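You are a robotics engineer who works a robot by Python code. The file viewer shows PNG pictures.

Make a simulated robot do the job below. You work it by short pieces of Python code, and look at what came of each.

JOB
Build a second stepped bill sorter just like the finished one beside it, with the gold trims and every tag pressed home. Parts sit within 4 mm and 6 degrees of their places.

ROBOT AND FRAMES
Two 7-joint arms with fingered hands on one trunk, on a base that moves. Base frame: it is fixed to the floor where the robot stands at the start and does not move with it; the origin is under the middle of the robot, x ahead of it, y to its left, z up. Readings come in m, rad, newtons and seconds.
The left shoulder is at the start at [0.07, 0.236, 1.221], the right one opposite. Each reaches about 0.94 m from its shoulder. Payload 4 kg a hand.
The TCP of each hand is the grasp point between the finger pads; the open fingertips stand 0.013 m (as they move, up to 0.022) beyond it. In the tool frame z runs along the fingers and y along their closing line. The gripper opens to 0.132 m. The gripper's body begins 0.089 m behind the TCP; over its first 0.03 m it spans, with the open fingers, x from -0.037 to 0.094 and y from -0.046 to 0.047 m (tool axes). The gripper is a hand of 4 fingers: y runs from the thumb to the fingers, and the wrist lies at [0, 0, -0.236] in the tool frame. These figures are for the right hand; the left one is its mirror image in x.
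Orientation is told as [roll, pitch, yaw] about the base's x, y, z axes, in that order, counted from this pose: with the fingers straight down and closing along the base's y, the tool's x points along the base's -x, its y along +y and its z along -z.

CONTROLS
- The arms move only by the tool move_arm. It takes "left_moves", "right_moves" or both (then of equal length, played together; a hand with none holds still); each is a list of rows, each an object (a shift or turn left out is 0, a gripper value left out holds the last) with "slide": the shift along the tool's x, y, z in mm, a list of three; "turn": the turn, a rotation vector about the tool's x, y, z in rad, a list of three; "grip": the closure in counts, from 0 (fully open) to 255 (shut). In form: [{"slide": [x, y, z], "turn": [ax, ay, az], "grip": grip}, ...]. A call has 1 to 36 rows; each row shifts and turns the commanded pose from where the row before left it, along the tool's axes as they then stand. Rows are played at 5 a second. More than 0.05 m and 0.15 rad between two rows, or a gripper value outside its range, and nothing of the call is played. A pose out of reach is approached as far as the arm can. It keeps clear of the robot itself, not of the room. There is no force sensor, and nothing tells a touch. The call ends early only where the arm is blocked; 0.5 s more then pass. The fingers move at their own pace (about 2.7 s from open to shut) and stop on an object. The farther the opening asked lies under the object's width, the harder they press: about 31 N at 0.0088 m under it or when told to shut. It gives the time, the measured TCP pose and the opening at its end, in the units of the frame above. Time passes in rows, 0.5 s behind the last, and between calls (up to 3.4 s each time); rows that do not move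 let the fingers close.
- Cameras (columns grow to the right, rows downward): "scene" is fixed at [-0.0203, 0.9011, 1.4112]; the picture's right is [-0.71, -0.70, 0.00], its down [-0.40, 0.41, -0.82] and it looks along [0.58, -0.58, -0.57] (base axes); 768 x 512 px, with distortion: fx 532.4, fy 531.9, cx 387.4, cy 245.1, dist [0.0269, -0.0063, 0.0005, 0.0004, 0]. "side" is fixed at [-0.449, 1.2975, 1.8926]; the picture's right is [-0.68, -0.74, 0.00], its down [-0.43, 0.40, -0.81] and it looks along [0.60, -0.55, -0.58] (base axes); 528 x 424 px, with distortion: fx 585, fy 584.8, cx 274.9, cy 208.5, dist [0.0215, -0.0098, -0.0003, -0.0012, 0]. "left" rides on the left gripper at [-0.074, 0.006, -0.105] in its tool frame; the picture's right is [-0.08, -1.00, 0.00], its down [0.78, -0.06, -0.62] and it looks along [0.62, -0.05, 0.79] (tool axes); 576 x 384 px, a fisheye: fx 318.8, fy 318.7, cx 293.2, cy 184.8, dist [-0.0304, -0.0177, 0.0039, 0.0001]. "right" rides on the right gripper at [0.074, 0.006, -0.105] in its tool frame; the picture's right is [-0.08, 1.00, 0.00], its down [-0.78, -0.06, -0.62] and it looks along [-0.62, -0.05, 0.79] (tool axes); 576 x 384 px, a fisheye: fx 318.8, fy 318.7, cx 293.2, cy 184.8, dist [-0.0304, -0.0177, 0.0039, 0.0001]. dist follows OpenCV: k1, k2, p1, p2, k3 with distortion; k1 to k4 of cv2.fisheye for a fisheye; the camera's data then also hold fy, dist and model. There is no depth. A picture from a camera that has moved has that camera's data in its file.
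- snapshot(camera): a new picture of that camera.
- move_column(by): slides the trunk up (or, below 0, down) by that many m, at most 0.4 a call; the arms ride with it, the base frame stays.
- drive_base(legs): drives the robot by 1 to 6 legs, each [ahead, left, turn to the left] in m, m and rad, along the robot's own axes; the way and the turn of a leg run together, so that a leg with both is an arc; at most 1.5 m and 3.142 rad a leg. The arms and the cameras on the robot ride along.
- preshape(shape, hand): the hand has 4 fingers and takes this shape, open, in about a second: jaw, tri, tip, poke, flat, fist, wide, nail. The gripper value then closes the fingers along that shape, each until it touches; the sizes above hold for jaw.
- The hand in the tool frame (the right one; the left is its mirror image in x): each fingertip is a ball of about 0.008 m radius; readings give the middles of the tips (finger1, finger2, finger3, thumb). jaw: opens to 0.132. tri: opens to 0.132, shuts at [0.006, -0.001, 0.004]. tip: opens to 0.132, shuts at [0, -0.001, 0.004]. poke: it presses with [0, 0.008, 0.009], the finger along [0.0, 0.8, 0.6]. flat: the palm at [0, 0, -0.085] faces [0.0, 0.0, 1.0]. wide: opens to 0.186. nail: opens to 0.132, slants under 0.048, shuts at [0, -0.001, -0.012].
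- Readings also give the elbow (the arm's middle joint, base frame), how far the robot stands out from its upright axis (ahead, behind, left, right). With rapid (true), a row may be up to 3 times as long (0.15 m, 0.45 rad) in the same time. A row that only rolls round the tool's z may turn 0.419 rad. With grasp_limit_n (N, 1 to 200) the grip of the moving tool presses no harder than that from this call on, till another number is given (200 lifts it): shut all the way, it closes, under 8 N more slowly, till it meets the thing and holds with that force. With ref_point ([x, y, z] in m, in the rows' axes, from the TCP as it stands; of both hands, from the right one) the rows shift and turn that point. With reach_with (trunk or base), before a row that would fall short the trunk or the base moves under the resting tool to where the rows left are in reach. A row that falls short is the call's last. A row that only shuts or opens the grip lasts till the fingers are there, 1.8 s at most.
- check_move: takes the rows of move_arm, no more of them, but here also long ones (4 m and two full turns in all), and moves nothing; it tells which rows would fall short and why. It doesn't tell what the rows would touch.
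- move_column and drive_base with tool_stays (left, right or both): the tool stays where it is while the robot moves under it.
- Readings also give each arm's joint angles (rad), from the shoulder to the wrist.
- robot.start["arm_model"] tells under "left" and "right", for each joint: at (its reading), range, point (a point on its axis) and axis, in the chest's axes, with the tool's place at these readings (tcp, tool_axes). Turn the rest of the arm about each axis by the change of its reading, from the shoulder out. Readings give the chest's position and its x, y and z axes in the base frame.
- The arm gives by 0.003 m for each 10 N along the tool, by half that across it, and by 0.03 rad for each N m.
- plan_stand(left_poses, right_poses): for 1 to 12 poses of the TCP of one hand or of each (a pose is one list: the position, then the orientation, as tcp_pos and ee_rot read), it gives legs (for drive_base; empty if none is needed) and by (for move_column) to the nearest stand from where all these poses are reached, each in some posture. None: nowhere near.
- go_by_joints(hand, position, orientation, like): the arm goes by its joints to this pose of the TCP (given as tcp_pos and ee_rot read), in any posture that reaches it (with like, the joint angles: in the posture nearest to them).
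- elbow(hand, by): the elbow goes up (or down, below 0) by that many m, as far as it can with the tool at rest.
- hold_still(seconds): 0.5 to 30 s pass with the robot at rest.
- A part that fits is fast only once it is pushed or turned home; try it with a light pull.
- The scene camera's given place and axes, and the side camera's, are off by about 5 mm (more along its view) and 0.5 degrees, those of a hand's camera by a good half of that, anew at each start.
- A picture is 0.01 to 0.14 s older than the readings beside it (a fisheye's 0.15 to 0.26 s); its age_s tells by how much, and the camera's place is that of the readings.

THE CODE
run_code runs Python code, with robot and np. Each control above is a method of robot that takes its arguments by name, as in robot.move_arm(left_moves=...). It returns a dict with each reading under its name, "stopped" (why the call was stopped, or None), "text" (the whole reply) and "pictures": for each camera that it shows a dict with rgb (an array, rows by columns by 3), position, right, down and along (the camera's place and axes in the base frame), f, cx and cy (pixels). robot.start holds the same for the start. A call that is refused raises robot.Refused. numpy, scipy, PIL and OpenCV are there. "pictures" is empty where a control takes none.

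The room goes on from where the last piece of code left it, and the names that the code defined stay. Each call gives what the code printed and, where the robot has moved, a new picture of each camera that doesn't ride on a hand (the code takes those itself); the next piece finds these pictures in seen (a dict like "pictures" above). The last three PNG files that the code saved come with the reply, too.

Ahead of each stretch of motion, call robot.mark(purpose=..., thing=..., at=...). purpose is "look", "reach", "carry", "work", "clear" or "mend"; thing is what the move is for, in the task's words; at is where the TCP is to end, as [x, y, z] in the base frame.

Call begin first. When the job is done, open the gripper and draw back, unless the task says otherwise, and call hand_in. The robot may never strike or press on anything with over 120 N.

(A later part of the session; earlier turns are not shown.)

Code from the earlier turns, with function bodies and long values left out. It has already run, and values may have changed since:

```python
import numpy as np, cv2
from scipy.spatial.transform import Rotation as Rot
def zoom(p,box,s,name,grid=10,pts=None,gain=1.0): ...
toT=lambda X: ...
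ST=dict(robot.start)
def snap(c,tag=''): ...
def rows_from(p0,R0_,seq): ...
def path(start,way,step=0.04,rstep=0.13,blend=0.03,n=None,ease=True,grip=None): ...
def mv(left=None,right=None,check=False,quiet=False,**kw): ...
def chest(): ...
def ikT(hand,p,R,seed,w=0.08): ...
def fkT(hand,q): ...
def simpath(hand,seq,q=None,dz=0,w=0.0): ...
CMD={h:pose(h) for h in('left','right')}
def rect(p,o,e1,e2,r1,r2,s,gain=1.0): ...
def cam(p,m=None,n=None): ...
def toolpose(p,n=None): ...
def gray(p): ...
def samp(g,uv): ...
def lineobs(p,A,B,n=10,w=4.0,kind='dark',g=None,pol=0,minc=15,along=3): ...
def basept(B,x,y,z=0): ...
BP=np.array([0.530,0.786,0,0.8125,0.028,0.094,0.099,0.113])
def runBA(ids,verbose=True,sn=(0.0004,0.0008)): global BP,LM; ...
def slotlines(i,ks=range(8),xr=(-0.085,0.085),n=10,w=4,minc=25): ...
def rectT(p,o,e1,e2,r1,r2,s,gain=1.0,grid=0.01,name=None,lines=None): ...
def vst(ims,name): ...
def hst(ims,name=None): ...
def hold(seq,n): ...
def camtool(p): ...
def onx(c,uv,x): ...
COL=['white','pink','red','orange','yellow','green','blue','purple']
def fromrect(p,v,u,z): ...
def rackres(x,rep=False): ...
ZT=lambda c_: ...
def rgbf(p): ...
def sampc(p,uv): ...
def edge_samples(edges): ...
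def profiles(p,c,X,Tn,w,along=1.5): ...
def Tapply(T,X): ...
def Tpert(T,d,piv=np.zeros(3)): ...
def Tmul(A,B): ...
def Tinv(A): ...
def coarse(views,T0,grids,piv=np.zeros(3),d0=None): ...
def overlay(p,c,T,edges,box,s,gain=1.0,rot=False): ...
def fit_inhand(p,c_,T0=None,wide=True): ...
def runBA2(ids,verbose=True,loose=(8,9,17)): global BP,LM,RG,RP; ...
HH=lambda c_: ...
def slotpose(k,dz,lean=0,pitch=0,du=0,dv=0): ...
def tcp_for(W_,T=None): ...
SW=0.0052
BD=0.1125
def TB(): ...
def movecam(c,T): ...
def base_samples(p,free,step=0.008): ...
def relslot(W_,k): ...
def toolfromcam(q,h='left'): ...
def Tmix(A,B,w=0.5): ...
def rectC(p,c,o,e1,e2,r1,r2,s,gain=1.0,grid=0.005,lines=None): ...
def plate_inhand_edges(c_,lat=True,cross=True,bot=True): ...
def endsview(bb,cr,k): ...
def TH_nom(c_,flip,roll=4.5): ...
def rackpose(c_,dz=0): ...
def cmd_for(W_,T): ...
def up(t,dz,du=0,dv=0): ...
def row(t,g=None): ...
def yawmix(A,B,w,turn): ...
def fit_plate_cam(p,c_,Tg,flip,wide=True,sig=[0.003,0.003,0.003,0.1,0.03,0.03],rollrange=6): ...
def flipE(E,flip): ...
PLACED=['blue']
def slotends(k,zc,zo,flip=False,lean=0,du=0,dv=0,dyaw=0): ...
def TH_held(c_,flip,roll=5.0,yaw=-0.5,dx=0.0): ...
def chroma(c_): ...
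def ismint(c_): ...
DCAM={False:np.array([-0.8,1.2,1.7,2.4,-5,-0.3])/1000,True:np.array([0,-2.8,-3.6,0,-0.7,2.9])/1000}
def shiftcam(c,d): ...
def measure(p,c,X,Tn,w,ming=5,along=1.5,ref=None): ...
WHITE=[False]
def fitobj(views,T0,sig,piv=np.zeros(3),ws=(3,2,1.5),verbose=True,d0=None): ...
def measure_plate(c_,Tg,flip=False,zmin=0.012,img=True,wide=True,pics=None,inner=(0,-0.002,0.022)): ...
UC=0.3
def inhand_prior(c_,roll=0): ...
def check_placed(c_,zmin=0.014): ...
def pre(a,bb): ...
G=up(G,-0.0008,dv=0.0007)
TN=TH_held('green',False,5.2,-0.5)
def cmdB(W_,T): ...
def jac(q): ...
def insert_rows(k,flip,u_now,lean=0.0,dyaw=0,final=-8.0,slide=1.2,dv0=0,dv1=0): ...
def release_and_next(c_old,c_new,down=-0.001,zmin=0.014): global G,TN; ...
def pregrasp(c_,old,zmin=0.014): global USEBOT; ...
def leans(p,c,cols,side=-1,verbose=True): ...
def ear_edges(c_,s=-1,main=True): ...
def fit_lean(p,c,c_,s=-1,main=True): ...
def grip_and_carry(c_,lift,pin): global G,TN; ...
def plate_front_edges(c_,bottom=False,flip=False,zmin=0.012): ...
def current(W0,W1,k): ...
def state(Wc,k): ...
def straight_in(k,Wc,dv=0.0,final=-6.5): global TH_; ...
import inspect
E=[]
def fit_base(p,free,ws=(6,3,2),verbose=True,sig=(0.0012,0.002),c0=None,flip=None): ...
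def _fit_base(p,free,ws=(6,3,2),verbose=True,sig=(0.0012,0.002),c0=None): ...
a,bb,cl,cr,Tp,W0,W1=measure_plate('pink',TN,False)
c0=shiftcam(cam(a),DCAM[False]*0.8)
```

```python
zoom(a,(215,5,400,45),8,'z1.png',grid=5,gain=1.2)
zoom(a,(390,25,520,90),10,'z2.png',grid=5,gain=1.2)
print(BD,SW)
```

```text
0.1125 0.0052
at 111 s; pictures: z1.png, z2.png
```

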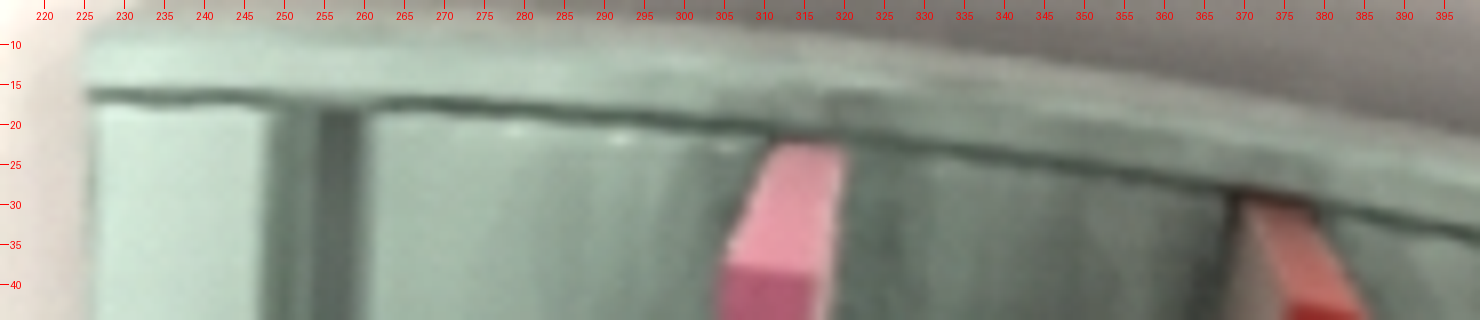

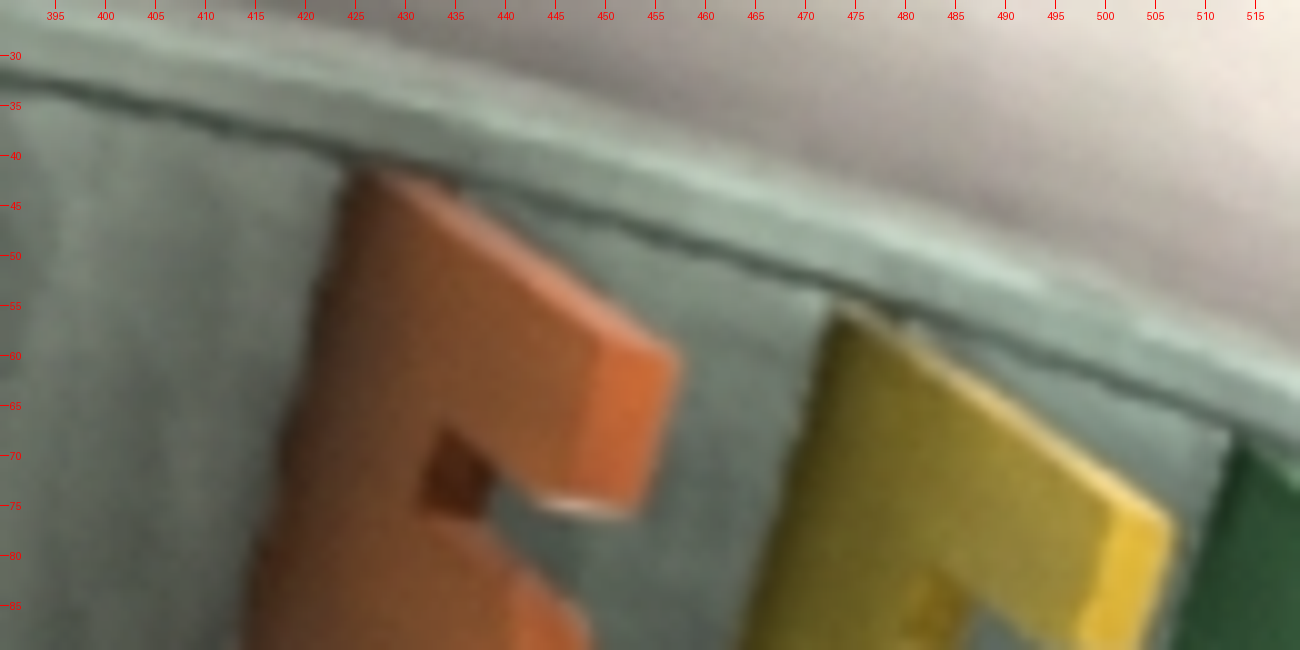

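```python
_bs_old=base_samples
def base_samples(p,free,step=0.008):
    X,Tn,M,K=[list(x) for x in _bs_old(p,free,step)]
    if p['cam']=='left':
        yc=Tapply(Tinv(TB()),cam(p)['position'])[1]
        for c_ in PLACED:
            k=COL.index(c_); y=(k-3.5)*BP[4]
            if 0.02<y-yc<0.125:
                for x in np.arange(-0.092,-0.05,0.004): X.append([x,y-SW/2,0]);Tn.append([1,0,0]);M.append([0,-1,0]);K.append(4)
        for x in np.arange(-0.094,-0.05,0.004): X.append([x,-BD,0]);Tn.append([1,0,0]);M.append([0,1,0]);K.append(1)
    return map(np.array,(X,Tn,M,K))
src=inspect.getsource(_fit_base).replace("            elif K[j]==1:","""            elif K[j]==4:
                h_=gaussian_filter(pr[j,:,2]*0.5+pr[j,:,1]*0.5,1.5); dd=np.gradient(h_,0.25); i=win[np.argmax(dd[win])]
                ok[j]=dd[i]>4 and abs(pr[j,i+12,1]/max(pr[j,i+12,0],1)-1.08)<0.14 and i not in(win[0],win[-1])
            elif K[j]==1:""")
exec(src); FB_SRC=src
a,bb,cl,cr,Tp,W0,W1=measure_plate('pink',TN,False,pics=(a,bb))
print({k:round(float(x),2) for k,x in state(current(W0,W1,1),1).items()})
hst([overlay(a,cl,TB(),E,(120,0,500,160),4,1.2)],'z2.png')
```

```text
base in pic 80 d [ 0.18 -2.16 -1.49  1.4  -1.03 -0.41] {0: (17, -0.47, 0.71), 1: (17, -1.19, 0.3), 3: (15, 0.01, 0.25), 4: (24, 0.02, 0.63)}
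 base in pic 81 d [ 0.06  0.22  0.24 -0.19  0.04  0.02] {2: (12, 0.14, 0.12), 3: (6, -0.07, 0.46)}
 pic 80 res [-0.2, 0.1, 0.0, -0.3, 0.7, -0.2, 0.1, 0.9, -0.1, 0.9, -0.5, 0.1, 0.1, -0.0] rms 0.56
 in hand: origin [42.1 -5.4 42.5] rot [6.52 1.22 0.01]
 plate vs slot 1 : near end [-2.04  0.59  7.14] far end [-2.04  0.6   7.94] rot [ 2.75 -0.24  0.01]
 tool seen - cmd [-2.06 -1.09 -0.44]
 pic 80 res [0.5, 0.4, -0.4, 0.2, None, 0.4, -0.2, 0.4] rms 0.59
 pic 81 res [-0.1, None, 0.2, 0.1, -0.5, -0.4, 0.7, 0.1, -0.2, -0.2] rms 0.51
 plate vs slot 1 : near end [-0.51 -1.5   4.79] far end [-0.57 -2.39  9.54] rot [-0.35 -1.44 -0.27]
{'u': -0.54, 'zn': 4.8, 'zf': 9.54, 'vn': 0.26, 'vf': 0.17, 'lean': 2.75, 'yaw': 0.01}
at 111 s; pictures: z1.png, z2.png
```

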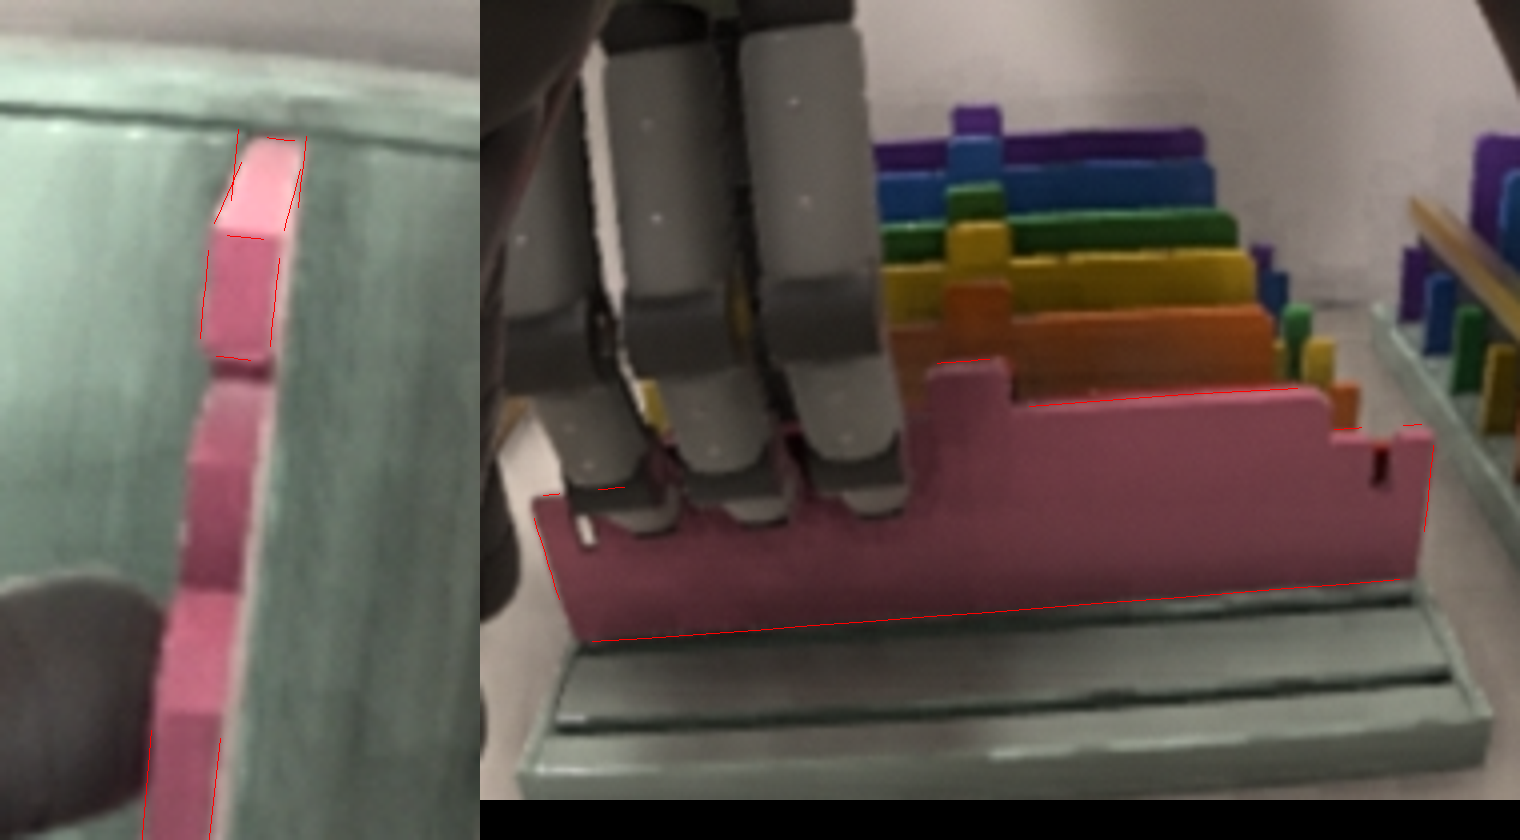

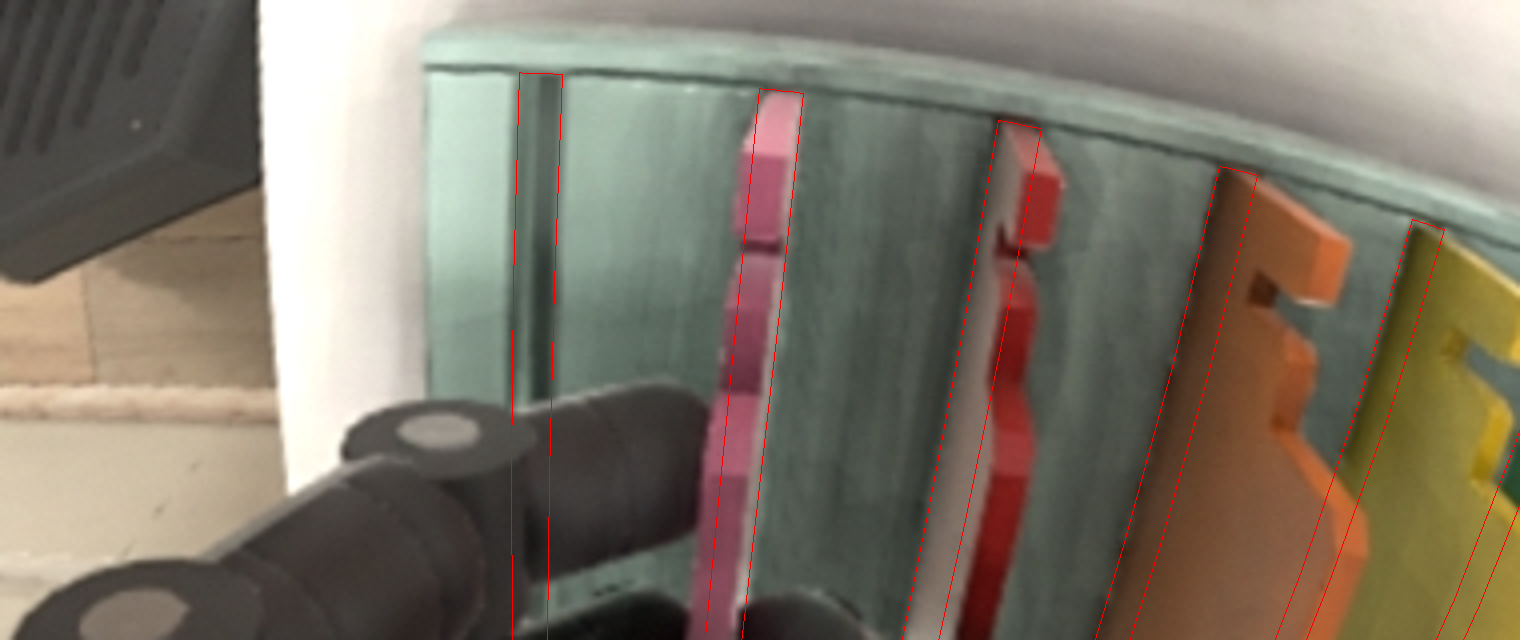

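```python
mv(left=[row(up(CMD['left'],-0.0015,du=0.0022,dv=-0.0005))])
```

```text
left T [0.4905 0.7135 0.861 ] rpyT [  3.55   1.6  179.5 ] gap 0.0017 q [1.637, 0.531, -1.977, 1.74, -1.161, 0.052, 0.061] elb [0.22 0.71 1.28]
   err mm [-1.4 -0.5 -1.4] deg [ 0.05  0.06 -0.07] rows 1 t 111.5
at 111 s; pictures: scene, side
```

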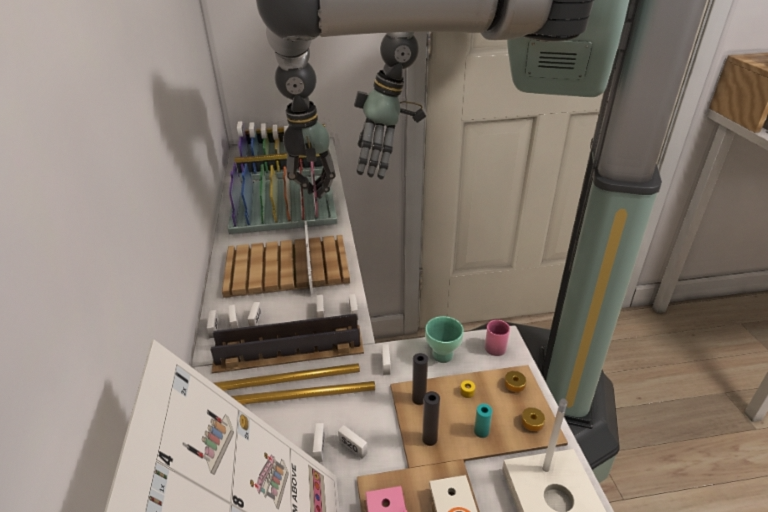

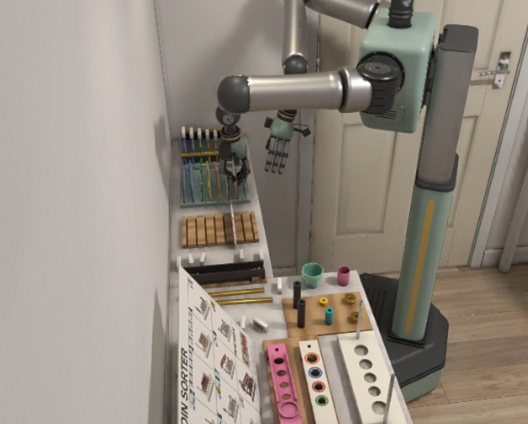

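```python
USEBOT=True; a,bb,cl,cr,Tp,W0,W1=measure_plate('pink',Tp,False)
print({k:round(float(x),2) for k,x in state(current(W0,W1,1),1).items()})
```

```text
base in pic 82 d [ 0.26 -1.17 -2.75  0.96 -0.55 -0.11] {0: (12, -0.47, 0.47), 1: (17, -0.11, 0.45), 3: (14, 0.0, 0.17), 4: (24, -0.28, 0.81)}
 base in pic 83 d [-0.05  0.26  0.22 -0.22 -0.06  0.01] {2: (12, 0.14, 0.13), 3: (6, 0.08, 0.4)}
 pic 82 res [-0.2, -0.0, -0.1, -0.3, 0.5, -0.0, 0.2, 0.9, 0.2, -1.5, -0.6, -0.2, 0.4, 0.0] rms 0.6
 in hand: origin [42.3 -5.8 41.2] rot [ 6.98 -0.26  0.07]
 plate vs slot 1 : near end [-0.91  0.08  5.6 ] far end [-0.99  0.18 11.2 ] rot [ 3.22 -1.69  0.08]
 tool seen - cmd [-3.39 -1.46  0.71]
 pic 82 res [0.2, 0.0, -0.5, -0.0, 1.6, 0.5, 0.1, 0.5] rms 0.58
 pic 83 res [0.1, None, -0.1, -0.1, -0.4, -0.3, 0.7, -0.4, -0.1, -0.3] rms 0.45
 plate vs slot 1 : near end [ 0.81 -1.44  3.3 ] far end [ 0.76 -2.24  7.5 ] rot [ 0.92 -1.27 -0.23]
{'u': 0.78, 'zn': 3.3, 'zf': 7.51, 'vn': -0.24, 'vf': -0.1, 'lean': 3.22, 'yaw': 0.08}
at 111 s; pictures: z1.png
```

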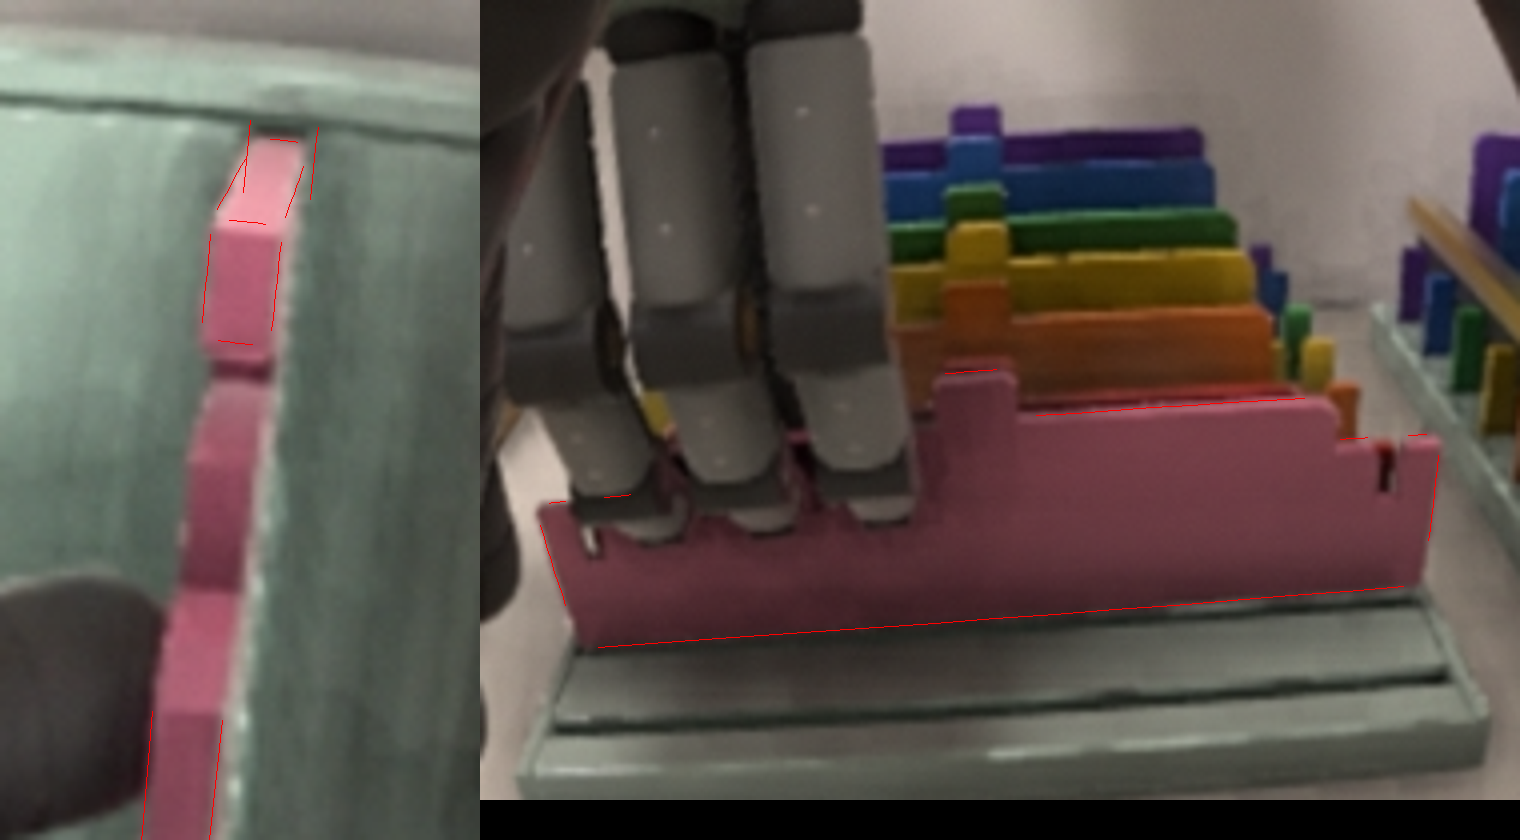

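```python
straight_in(1,current(W0,W1,1),dv=0.1,final=-7.0)
```

```text
{'u': 0.78, 'zn': 3.3, 'zf': 7.51, 'vn': -0.24, 'vf': -0.1, 'lean': 3.22, 'yaw': 0.08}
left T [0.4888 0.7155 0.8493] rpyT [  3.61   0.46 179.33] gap 0.0017 q [1.618, 0.508, -1.988, 1.712, -1.164, 0.045, 0.054] elb [0.23 0.71 1.28]
   err mm [-2.9  1.3 -1.6] deg [-0.01 -0.06 -0.24] rows 7 t 113.3
at 113 s; pictures: scene, side
```

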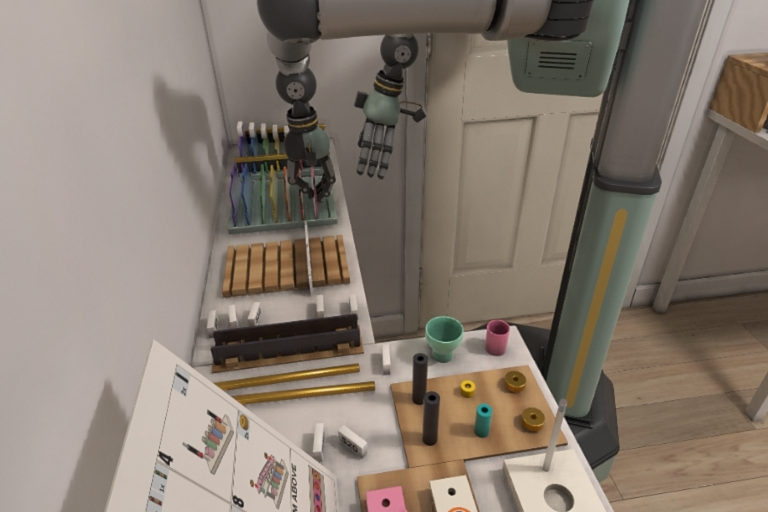

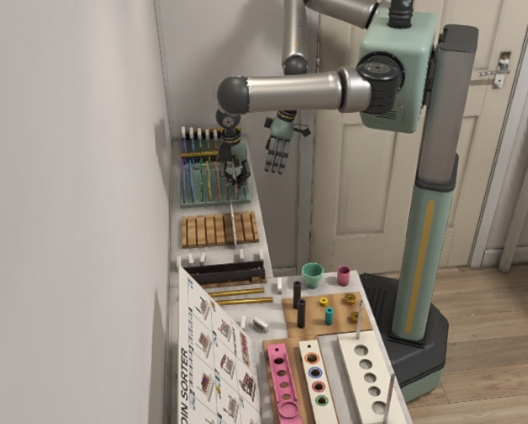

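```python
USEBOT=False; _=measure_plate('pink',Tp,False,zmin=0.014)
```

```text
base in pic 84 d [-0.13 -0.68 -1.22  0.9  -1.31 -0.6 ] {0: (19, -0.18, 0.65), 1: (15, -1.54, 0.57), 3: (14, 0.05, 0.17), 4: (29, -0.27, 0.84)}
 base in pic 85 d [ 0.11  0.26  0.23 -0.22  0.08  0.02] {2: (12, 0.11, 0.14), 3: (6, -0.14, 0.42)}
 pic 84 res [-0.2, -0.0, -0.1, -0.0, 0.3, 0.1, 0.1, 0.5, -0.0, -1.6, -0.1, 1.2, -0.0] rms 0.53
 in hand: origin [44.2 -6.1 40.3] rot [ 7.83 -2.21 -0.04]
 plate vs slot 1 : near end [ 0.53  0.44 -8.02] far end [ 0.35 -0.04  0.05] rot [ 3.95 -2.44 -0.06]
 tool seen - cmd [-2.93 -1.88 -0.23]
 pic 84 res [-0.4, 0.1, -0.2, 0.0, 0.6, 0.4, 0.2, 0.4] rms 0.51
 pic 85 res [0.3, None, 0.1, -0.3, -1.2, -1.1, 0.2, -0.3] rms 0.49
 plate vs slot 1 : near end [ 0.1  0.1 -7.2] far end [ 0.09 -0.6  -5.48] rot [ 3.44 -0.53 -0.19]
at 113 s; pictures: z1.png
```

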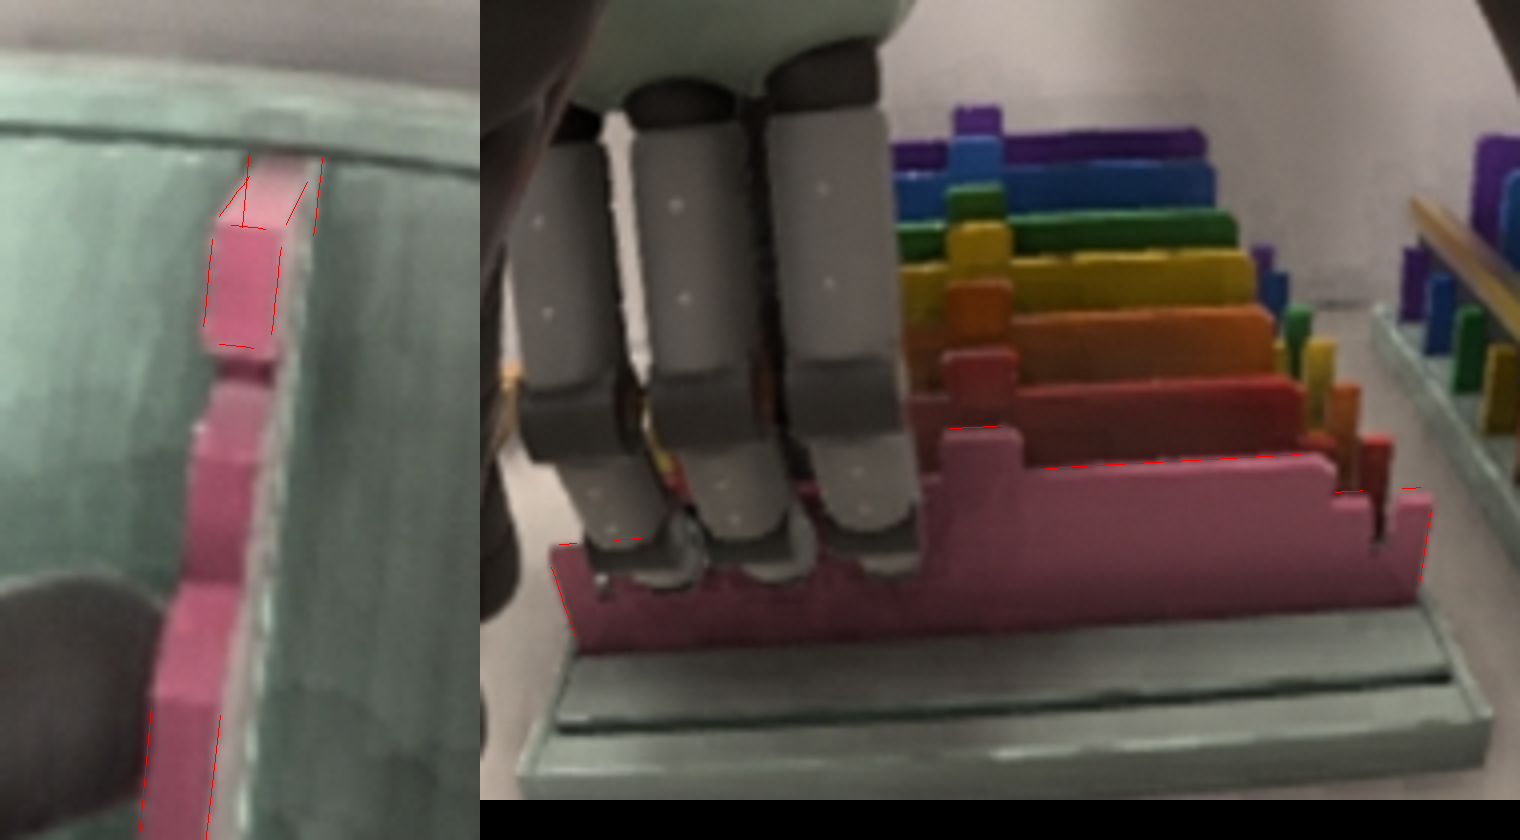

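```python
release_and_next('pink','white',down=-0.0005)
```

```text
left T [0.2525 0.7402 0.8434] rpyT [  5.5    0.   179.33] gap 0.0092 q [1.709, 1.117, -2.136, 1.906, -1.168, 0.003, -0.384] elb [0.02 0.65 1.28]
   err mm [-1.8 -0.8 -0.5] deg [-0.2   0.   -0.25] rows 10 t 118.7
at 119 s; pictures: scene, side
```

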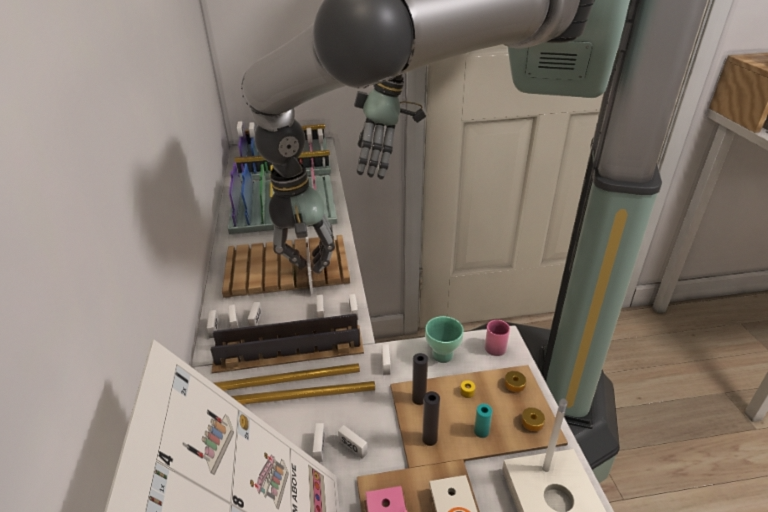

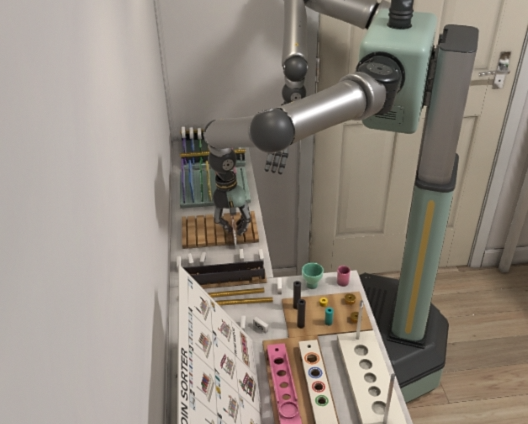

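```python
USEBOT=False; pin=pregrasp('white','pink')
```

```text
plate vs slot 1 : near end [ 0.53 -2.1  -8.37] far end [ 0.53 -2.09 -8.28] rot [ 0.05 -0.03  0.  ]
 pic 87 res [-0.3, -0.2, -0.2, -0.2, 0.5, 0.1, 0.3, 0.1, -0.1, -0.3, 0.1, -0.1, 0.8, -0.0] rms 0.33
 in hand: origin [44.8 -5.3 36.2] rot [ 5.22 -1.54  0.06]
nominal [42.  -4.1 39.2] pinch [ 1.9 -2.2  2.6]
at 119 s; pictures: z1.png
```

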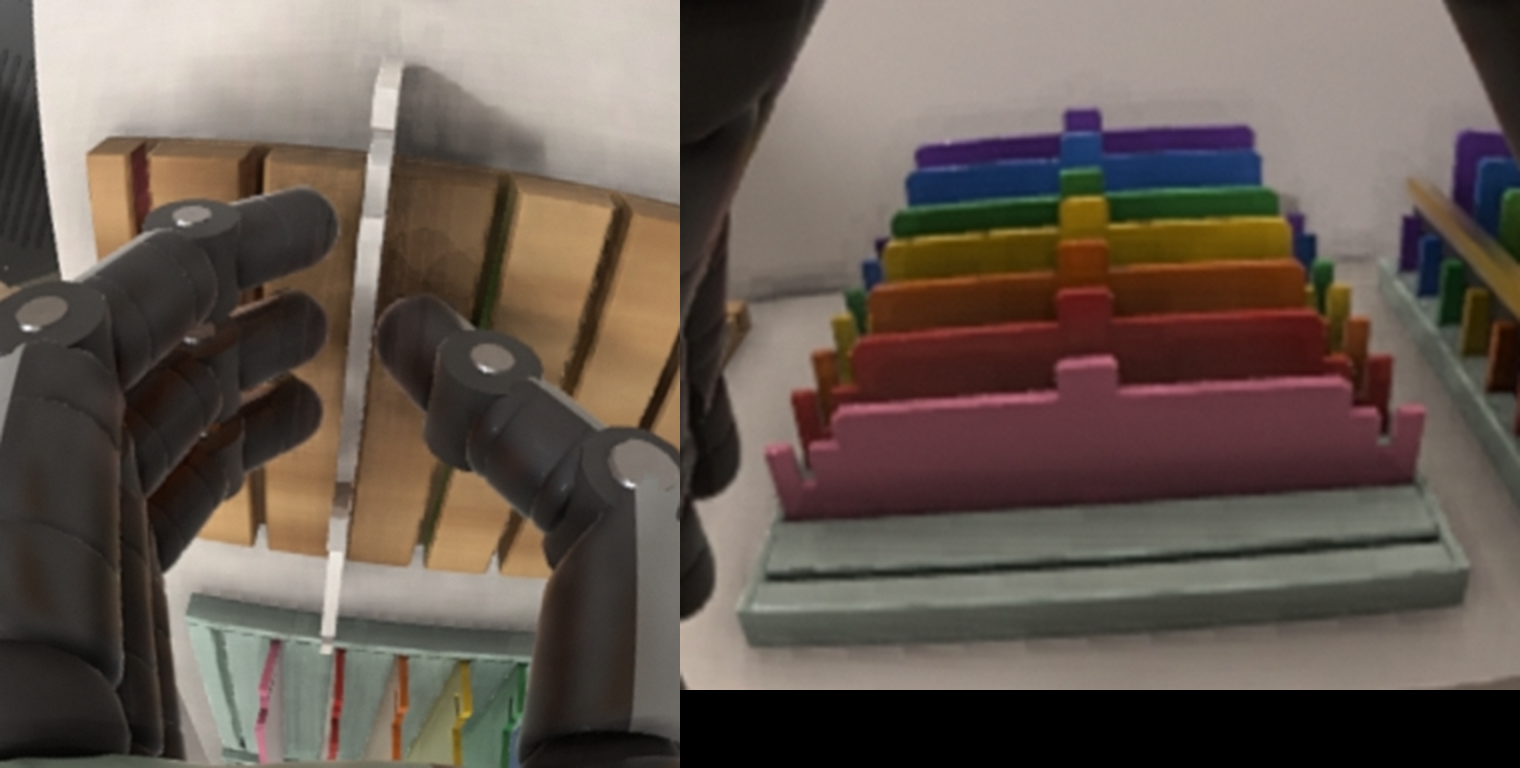

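```python
print([k for k in ST if 'right' in k])
for k in ST:
    if k.startswith('right') and ('finger' in k or 'thumb' in k or 'tip' in k): print(k,ST[k])
tips=ST.get('right_fingertips') or ST.get('right_tips')
try:
    for n,v in (tips.items() if isinstance(tips,dict) else enumerate(tips)): print(n,toT(np.array(v)))
except Exception as e: print(e)
TNh=TH_held('white',False,5.6,-0.2)
hov=cmdB(slotends(0,5,8.5,False,lean=2.0,du=UC+1),TNh); print(hov[0])
r=mv(left=path(CMD['left'],[up(G,0.04),up(hov,0.03,du=-0.07),up(hov,0.016),up(hov,-0.012)]),check=True)
```

```text
['right_tcp_pos', 'right_ee_rot', 'right_finger_gap', 'right_shape', 'right_fingertips', 'right_joint angles', 'right_elbow', "right joints allow a turn about the tool's z of"]
right_finger_gap 0.132
right_fingertips [[0.0223, 0.0745, 0.0045], [-0.0005, 0.0735, 0.0056], [-0.0226, 0.0737, 0.0052], [0.0001, -0.0758, 0.0045]]
0 [-0.0245  0.0738  0.0045]
1 [-0.0426  0.0599  0.0056]
2 [-0.0608  0.0474  0.0052]
3 [ 0.0436 -0.062   0.0045]
[0.4895 0.6866 0.8593]
every row is in reach
left fingertips at the last pose, as now bent (base frame): [[0.768, 0.285, 0.842], [0.787, 0.271, 0.843], [0.805, 0.257, 0.843], [0.802, 0.293, 0.842]]
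at 119 s; pictures: scene, side
```

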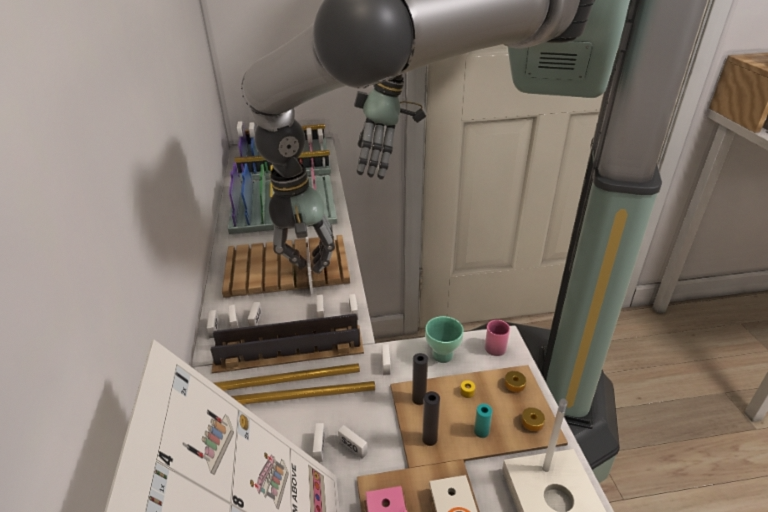

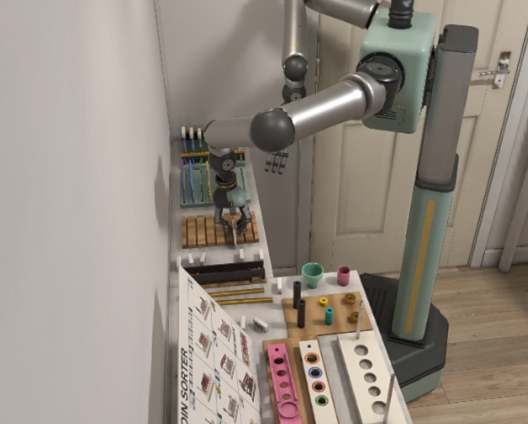

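```python
grip_and_carry('white', lambda G,hov:[up(G,0.040), (np.array([G[0][0]+0.03,0.700,G[0][2]+0.044]),hov[1]), up(hov,0.032,du=-0.06,dv=0.001)], pin)
```

```text
gap 0.0
left T [0.4884 0.6861 0.8581] rpyT [  3.72   1.83 179.61] gap 0.0001 q [1.653, 0.539, -1.991, 1.843, -1.147, 0.024, 0.147] elb [0.22 0.71 1.28]
   err mm [-1.  -0.5 -0.7] deg [-0.12 -0.17  0.04] rows 14 t 123.0
at 123 s; pictures: scene, side
```

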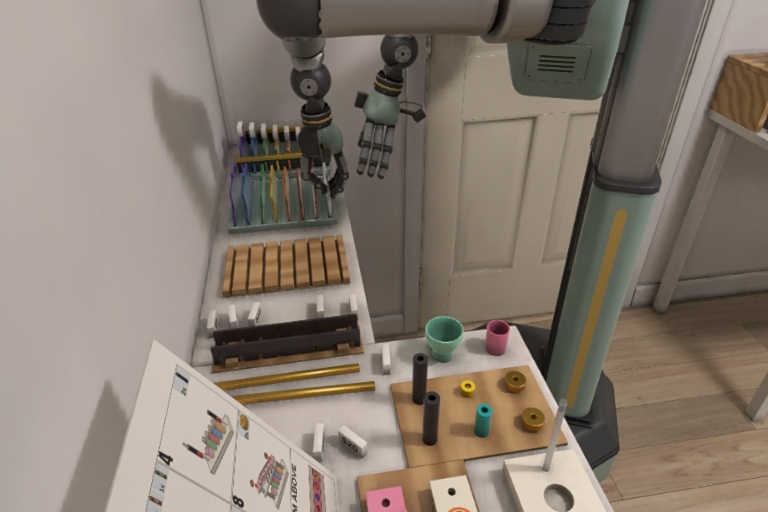

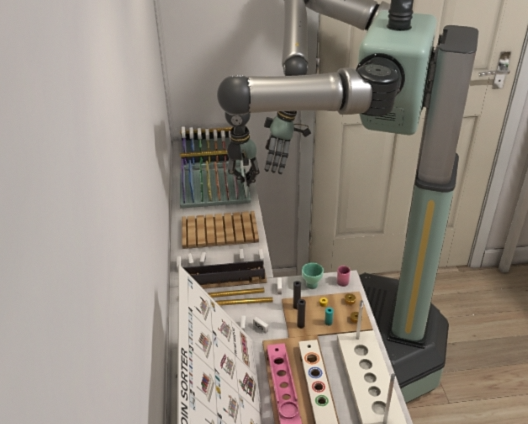

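```python
WHITE[0]=True; USEBOT=True; a,bb,cl,cr,Tp,W0,W1=measure_plate('white',TN,False)
print({k:round(float(x),2) for k,x in state(current(W0,W1,0),0).items()})
hst([overlay(a,cl,TB(),E,(180,0,560,160),4,1.0)],'z2.png')
```

```text
base in pic 88 d [-0.76 -1.5  -0.8   0.38 -1.04  0.28] {1: (19, -0.26, 0.35), 3: (13, 0.01, 0.18), 4: (23, 0.1, 0.45)}
 pic 88 res [-0.4, 0.1, -0.1, -0.2, 0.7, 0.4, 0.2, 1.3, -0.2, 0.1, -0.0, 0.1, 0.5, -0.3] rms 0.5
 in hand: origin [42.7 -4.8 37. ] rot [6.86 0.8  0.23]
 plate vs slot 0 : near end [-1.33 -1.3   6.79] far end [-1.36 -0.54  9.69] rot [ 2.79 -0.87  0.25]
 tool seen - cmd [-2.1  -2.29 -0.42]
 pic 88 res [0.8, 0.4, -0.3, 0.1, None, 1.0, -0.0, 1.5] rms 0.66
 pic 89 res [-0.0, None, 1.9, -0.2, -0.5, -0.6, 0.4, -1.2, -0.1, -0.0] rms 0.61
 plate vs slot 0 : near end [ 0.3  -4.22  5.06] far end [ 0.24 -4.02 10.14] rot [-1.62 -1.54  0.04]
{'u': 0.27, 'zn': 5.05, 'zf': 10.15, 'vn': -1.75, 'vf': -1.05, 'lean': 2.79, 'yaw': 0.25}
at 123 s; pictures: z1.png, z2.png
```

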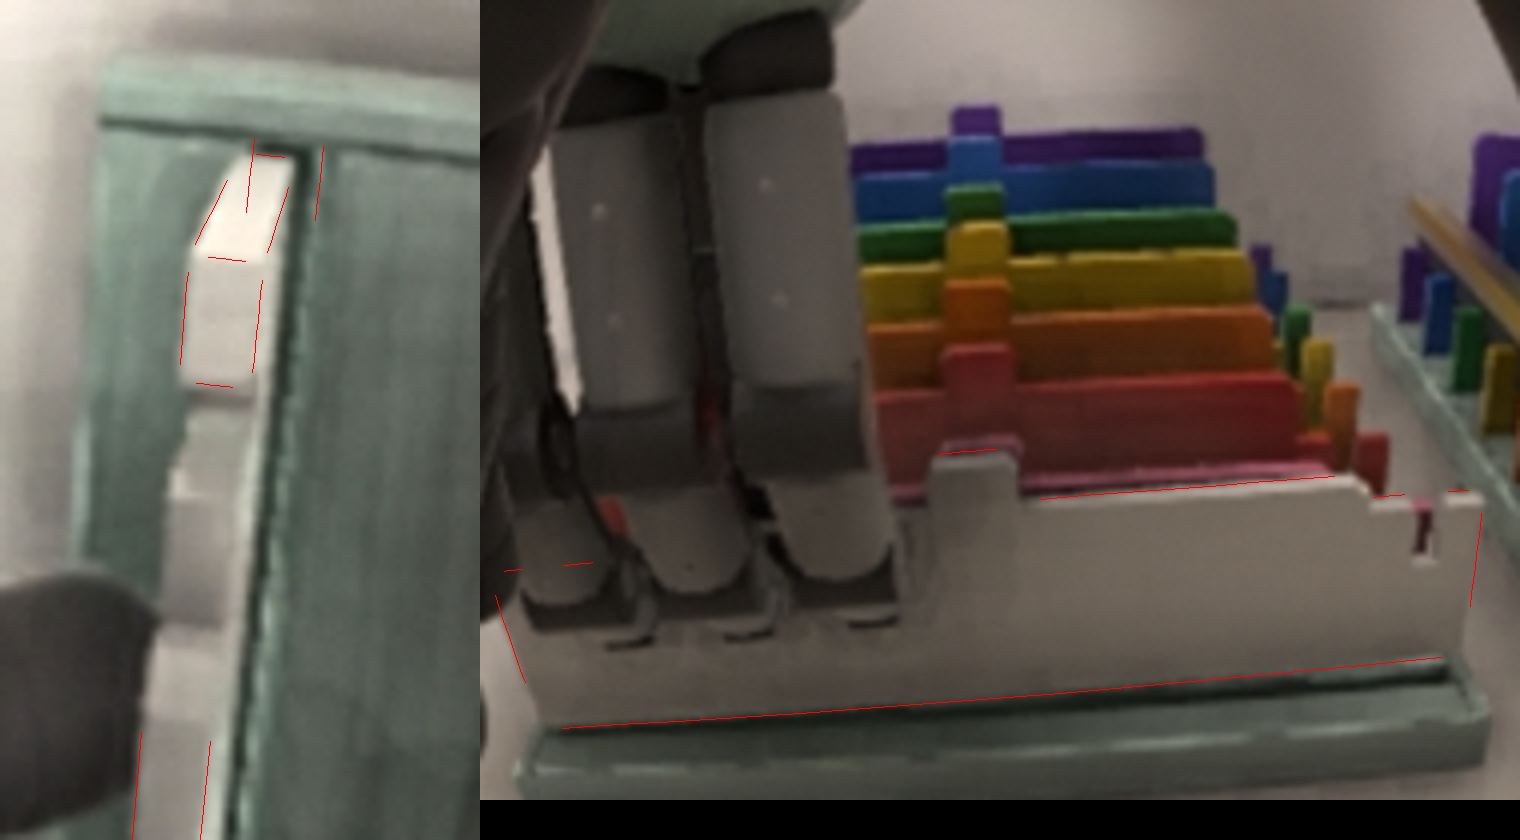

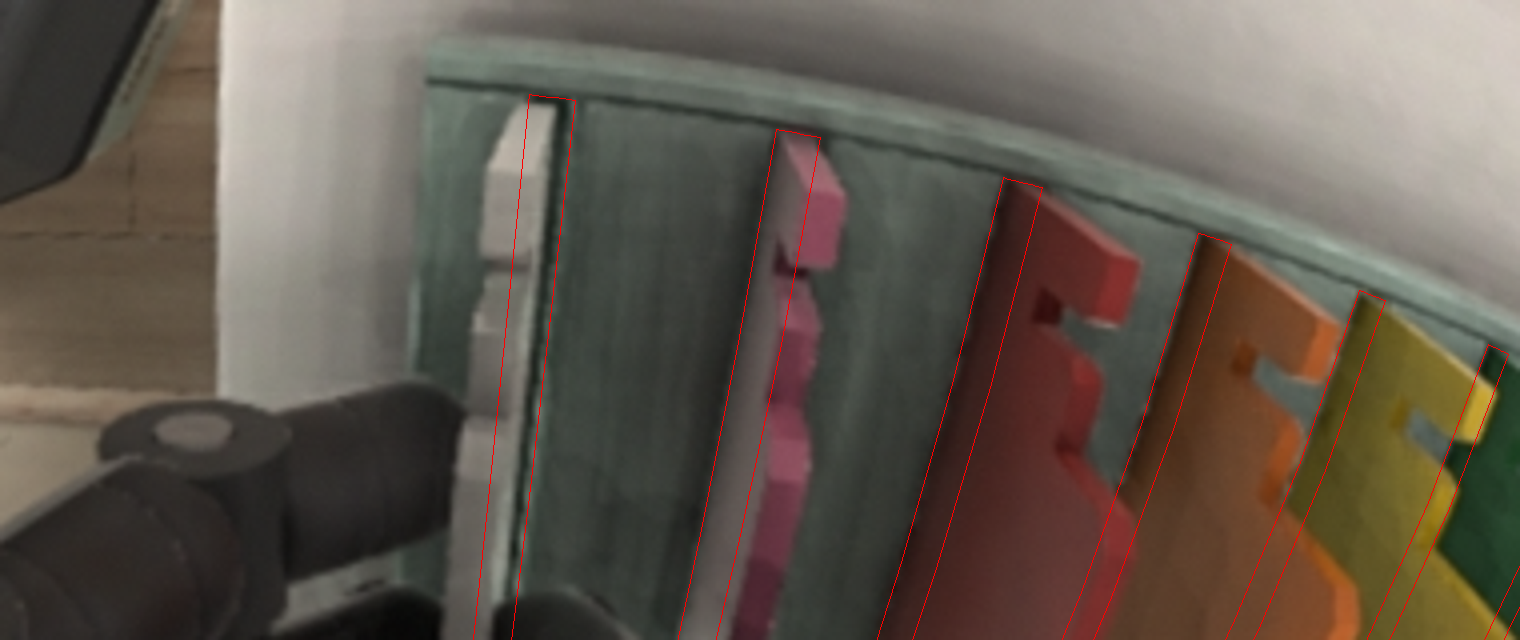

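```python
t=CMD['left']; t=(t[0]+[0.0013,0.0012,-0.0015],Rot.from_euler('z',-0.15,degrees=True).as_matrix()@t[1])
mv(left=[row(t)])
```

```text
left T [0.4887 0.6886 0.8559] rpyT [  3.72   1.83 179.61] gap 0.0001 q [1.651, 0.536, -1.991, 1.836, -1.145, 0.026, 0.143] elb [0.21 0.71 1.28]
   err mm [-2.   0.8 -1.4] deg [-0.12 -0.17  0.19] rows 1 t 123.3
at 123 s; pictures: scene, side
```

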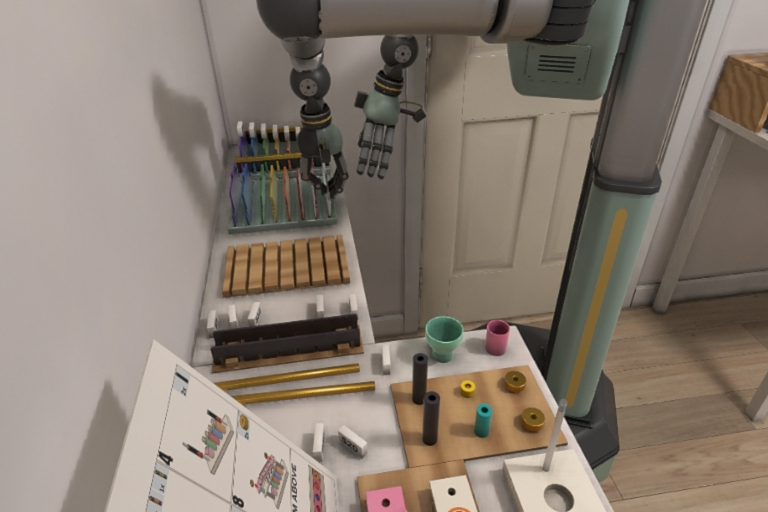

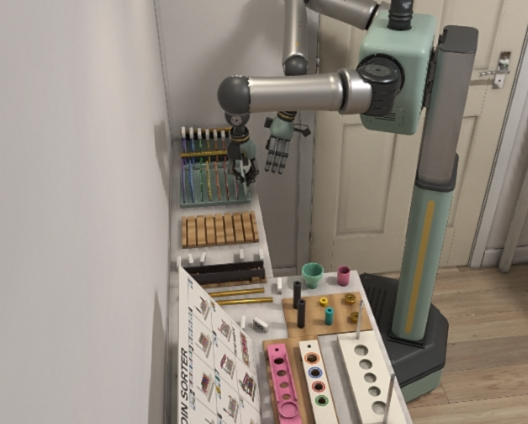

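```python
USEBOT=True; a,bb,cl,cr,Tp,W0,W1=measure_plate('white',Tp,False)
print({k:round(float(x),2) for k,x in state(current(W0,W1,0),0).items()})
```

```text
base in pic 90 d [-0.67 -0.9  -1.64  0.92 -0.7   0.58] {1: (19, -0.15, 0.35), 3: (13, -0.02, 0.16), 4: (22, -0.03, 0.47)}
 pic 90 res [-0.3, 0.1, -0.1, -0.2, 0.7, 0.4, 0.2, 1.3, -0.2, 0.0, 0.0, 0.1, 0.5, -0.3] rms 0.52
 in hand: origin [42.7 -4.7 36.9] rot [6.87 0.83 0.23]
 plate vs slot 0 : near end [-0.45 -1.11  6.25] far end [-0.48 -0.3   9.59] rot [ 2.93 -1.    0.27]
 tool seen - cmd [-2.6  -3.37  0.62]
 pic 90 res [0.5, 0.2, -0.3, 0.1, 1.1, 0.8, 0.0, 1.6] rms 0.66
 pic 91 res [0.0, None, 1.3, -0.0, -0.6, -0.7, 0.5, -0.7, -0.1, -0.1] rms 0.55
 plate vs slot 0 : near end [ 0.87 -3.62  4.53] far end [ 0.78 -3.46 10.18] rot [-0.95 -1.71  0.03]
{'u': 0.82, 'zn': 4.52, 'zf': 10.19, 'vn': -1.5, 'vf': -0.75, 'lean': 2.93, 'yaw': 0.27}
at 123 s; pictures: z1.png
```

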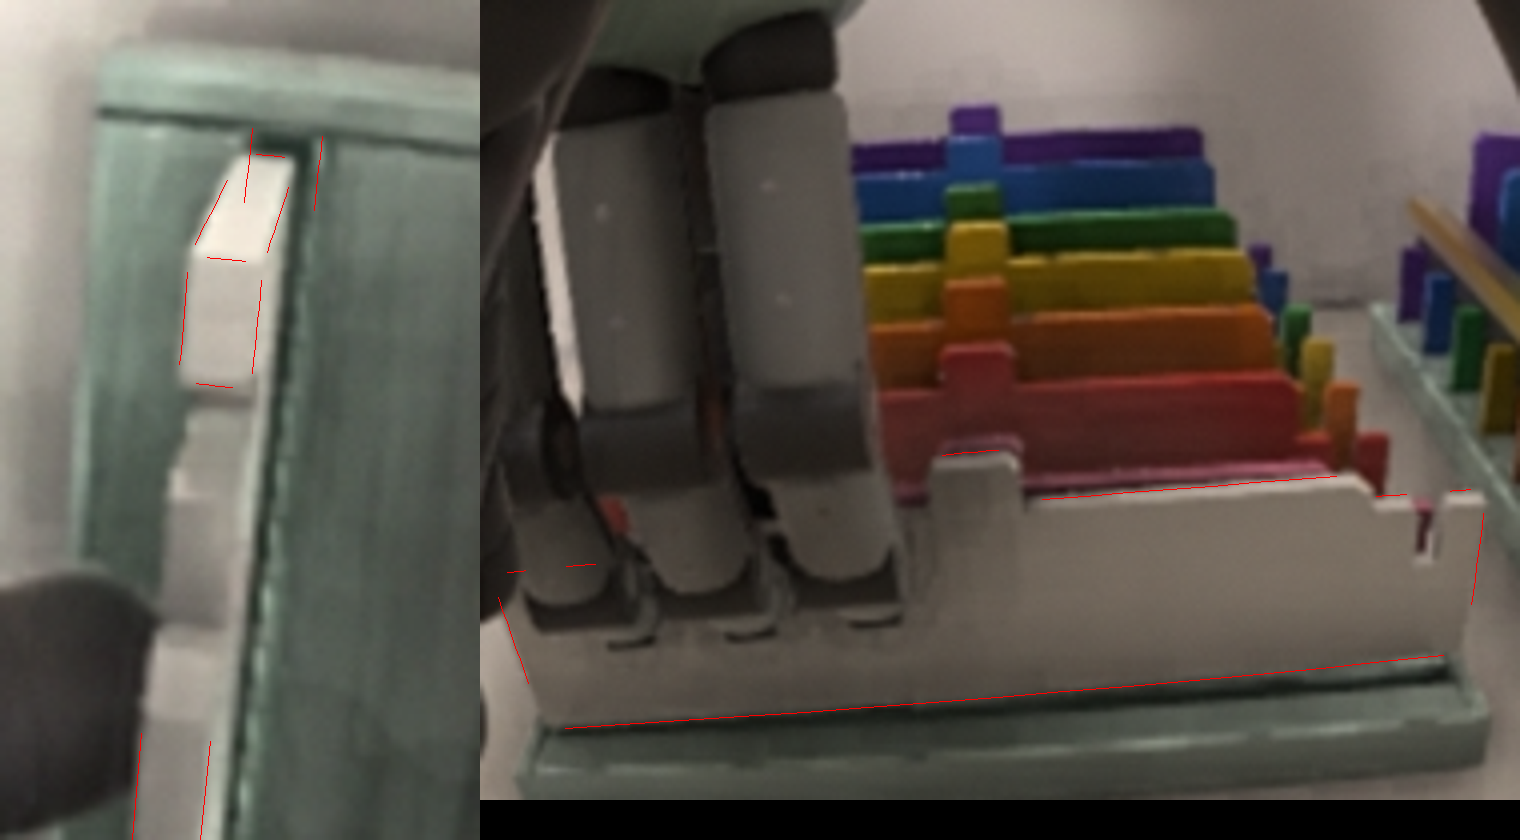

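```python
t=CMD['left']; t=(t[0]+[0.0,0.0011,-0.001],Rot.from_euler('z',-0.15,degrees=True).as_matrix()@t[1])
mv(left=[row(t)])
```

```text
left T [0.489  0.6884 0.8555] rpyT [  3.72   1.83 179.61] gap 0.0002 q [1.649, 0.536, -1.993, 1.831, -1.143, 0.026, 0.138] elb [0.22 0.71 1.28]
   err mm [-1.7 -0.5 -0.8] deg [-0.12 -0.17  0.34] rows 1 t 123.9
at 124 s; pictures: scene, side
```

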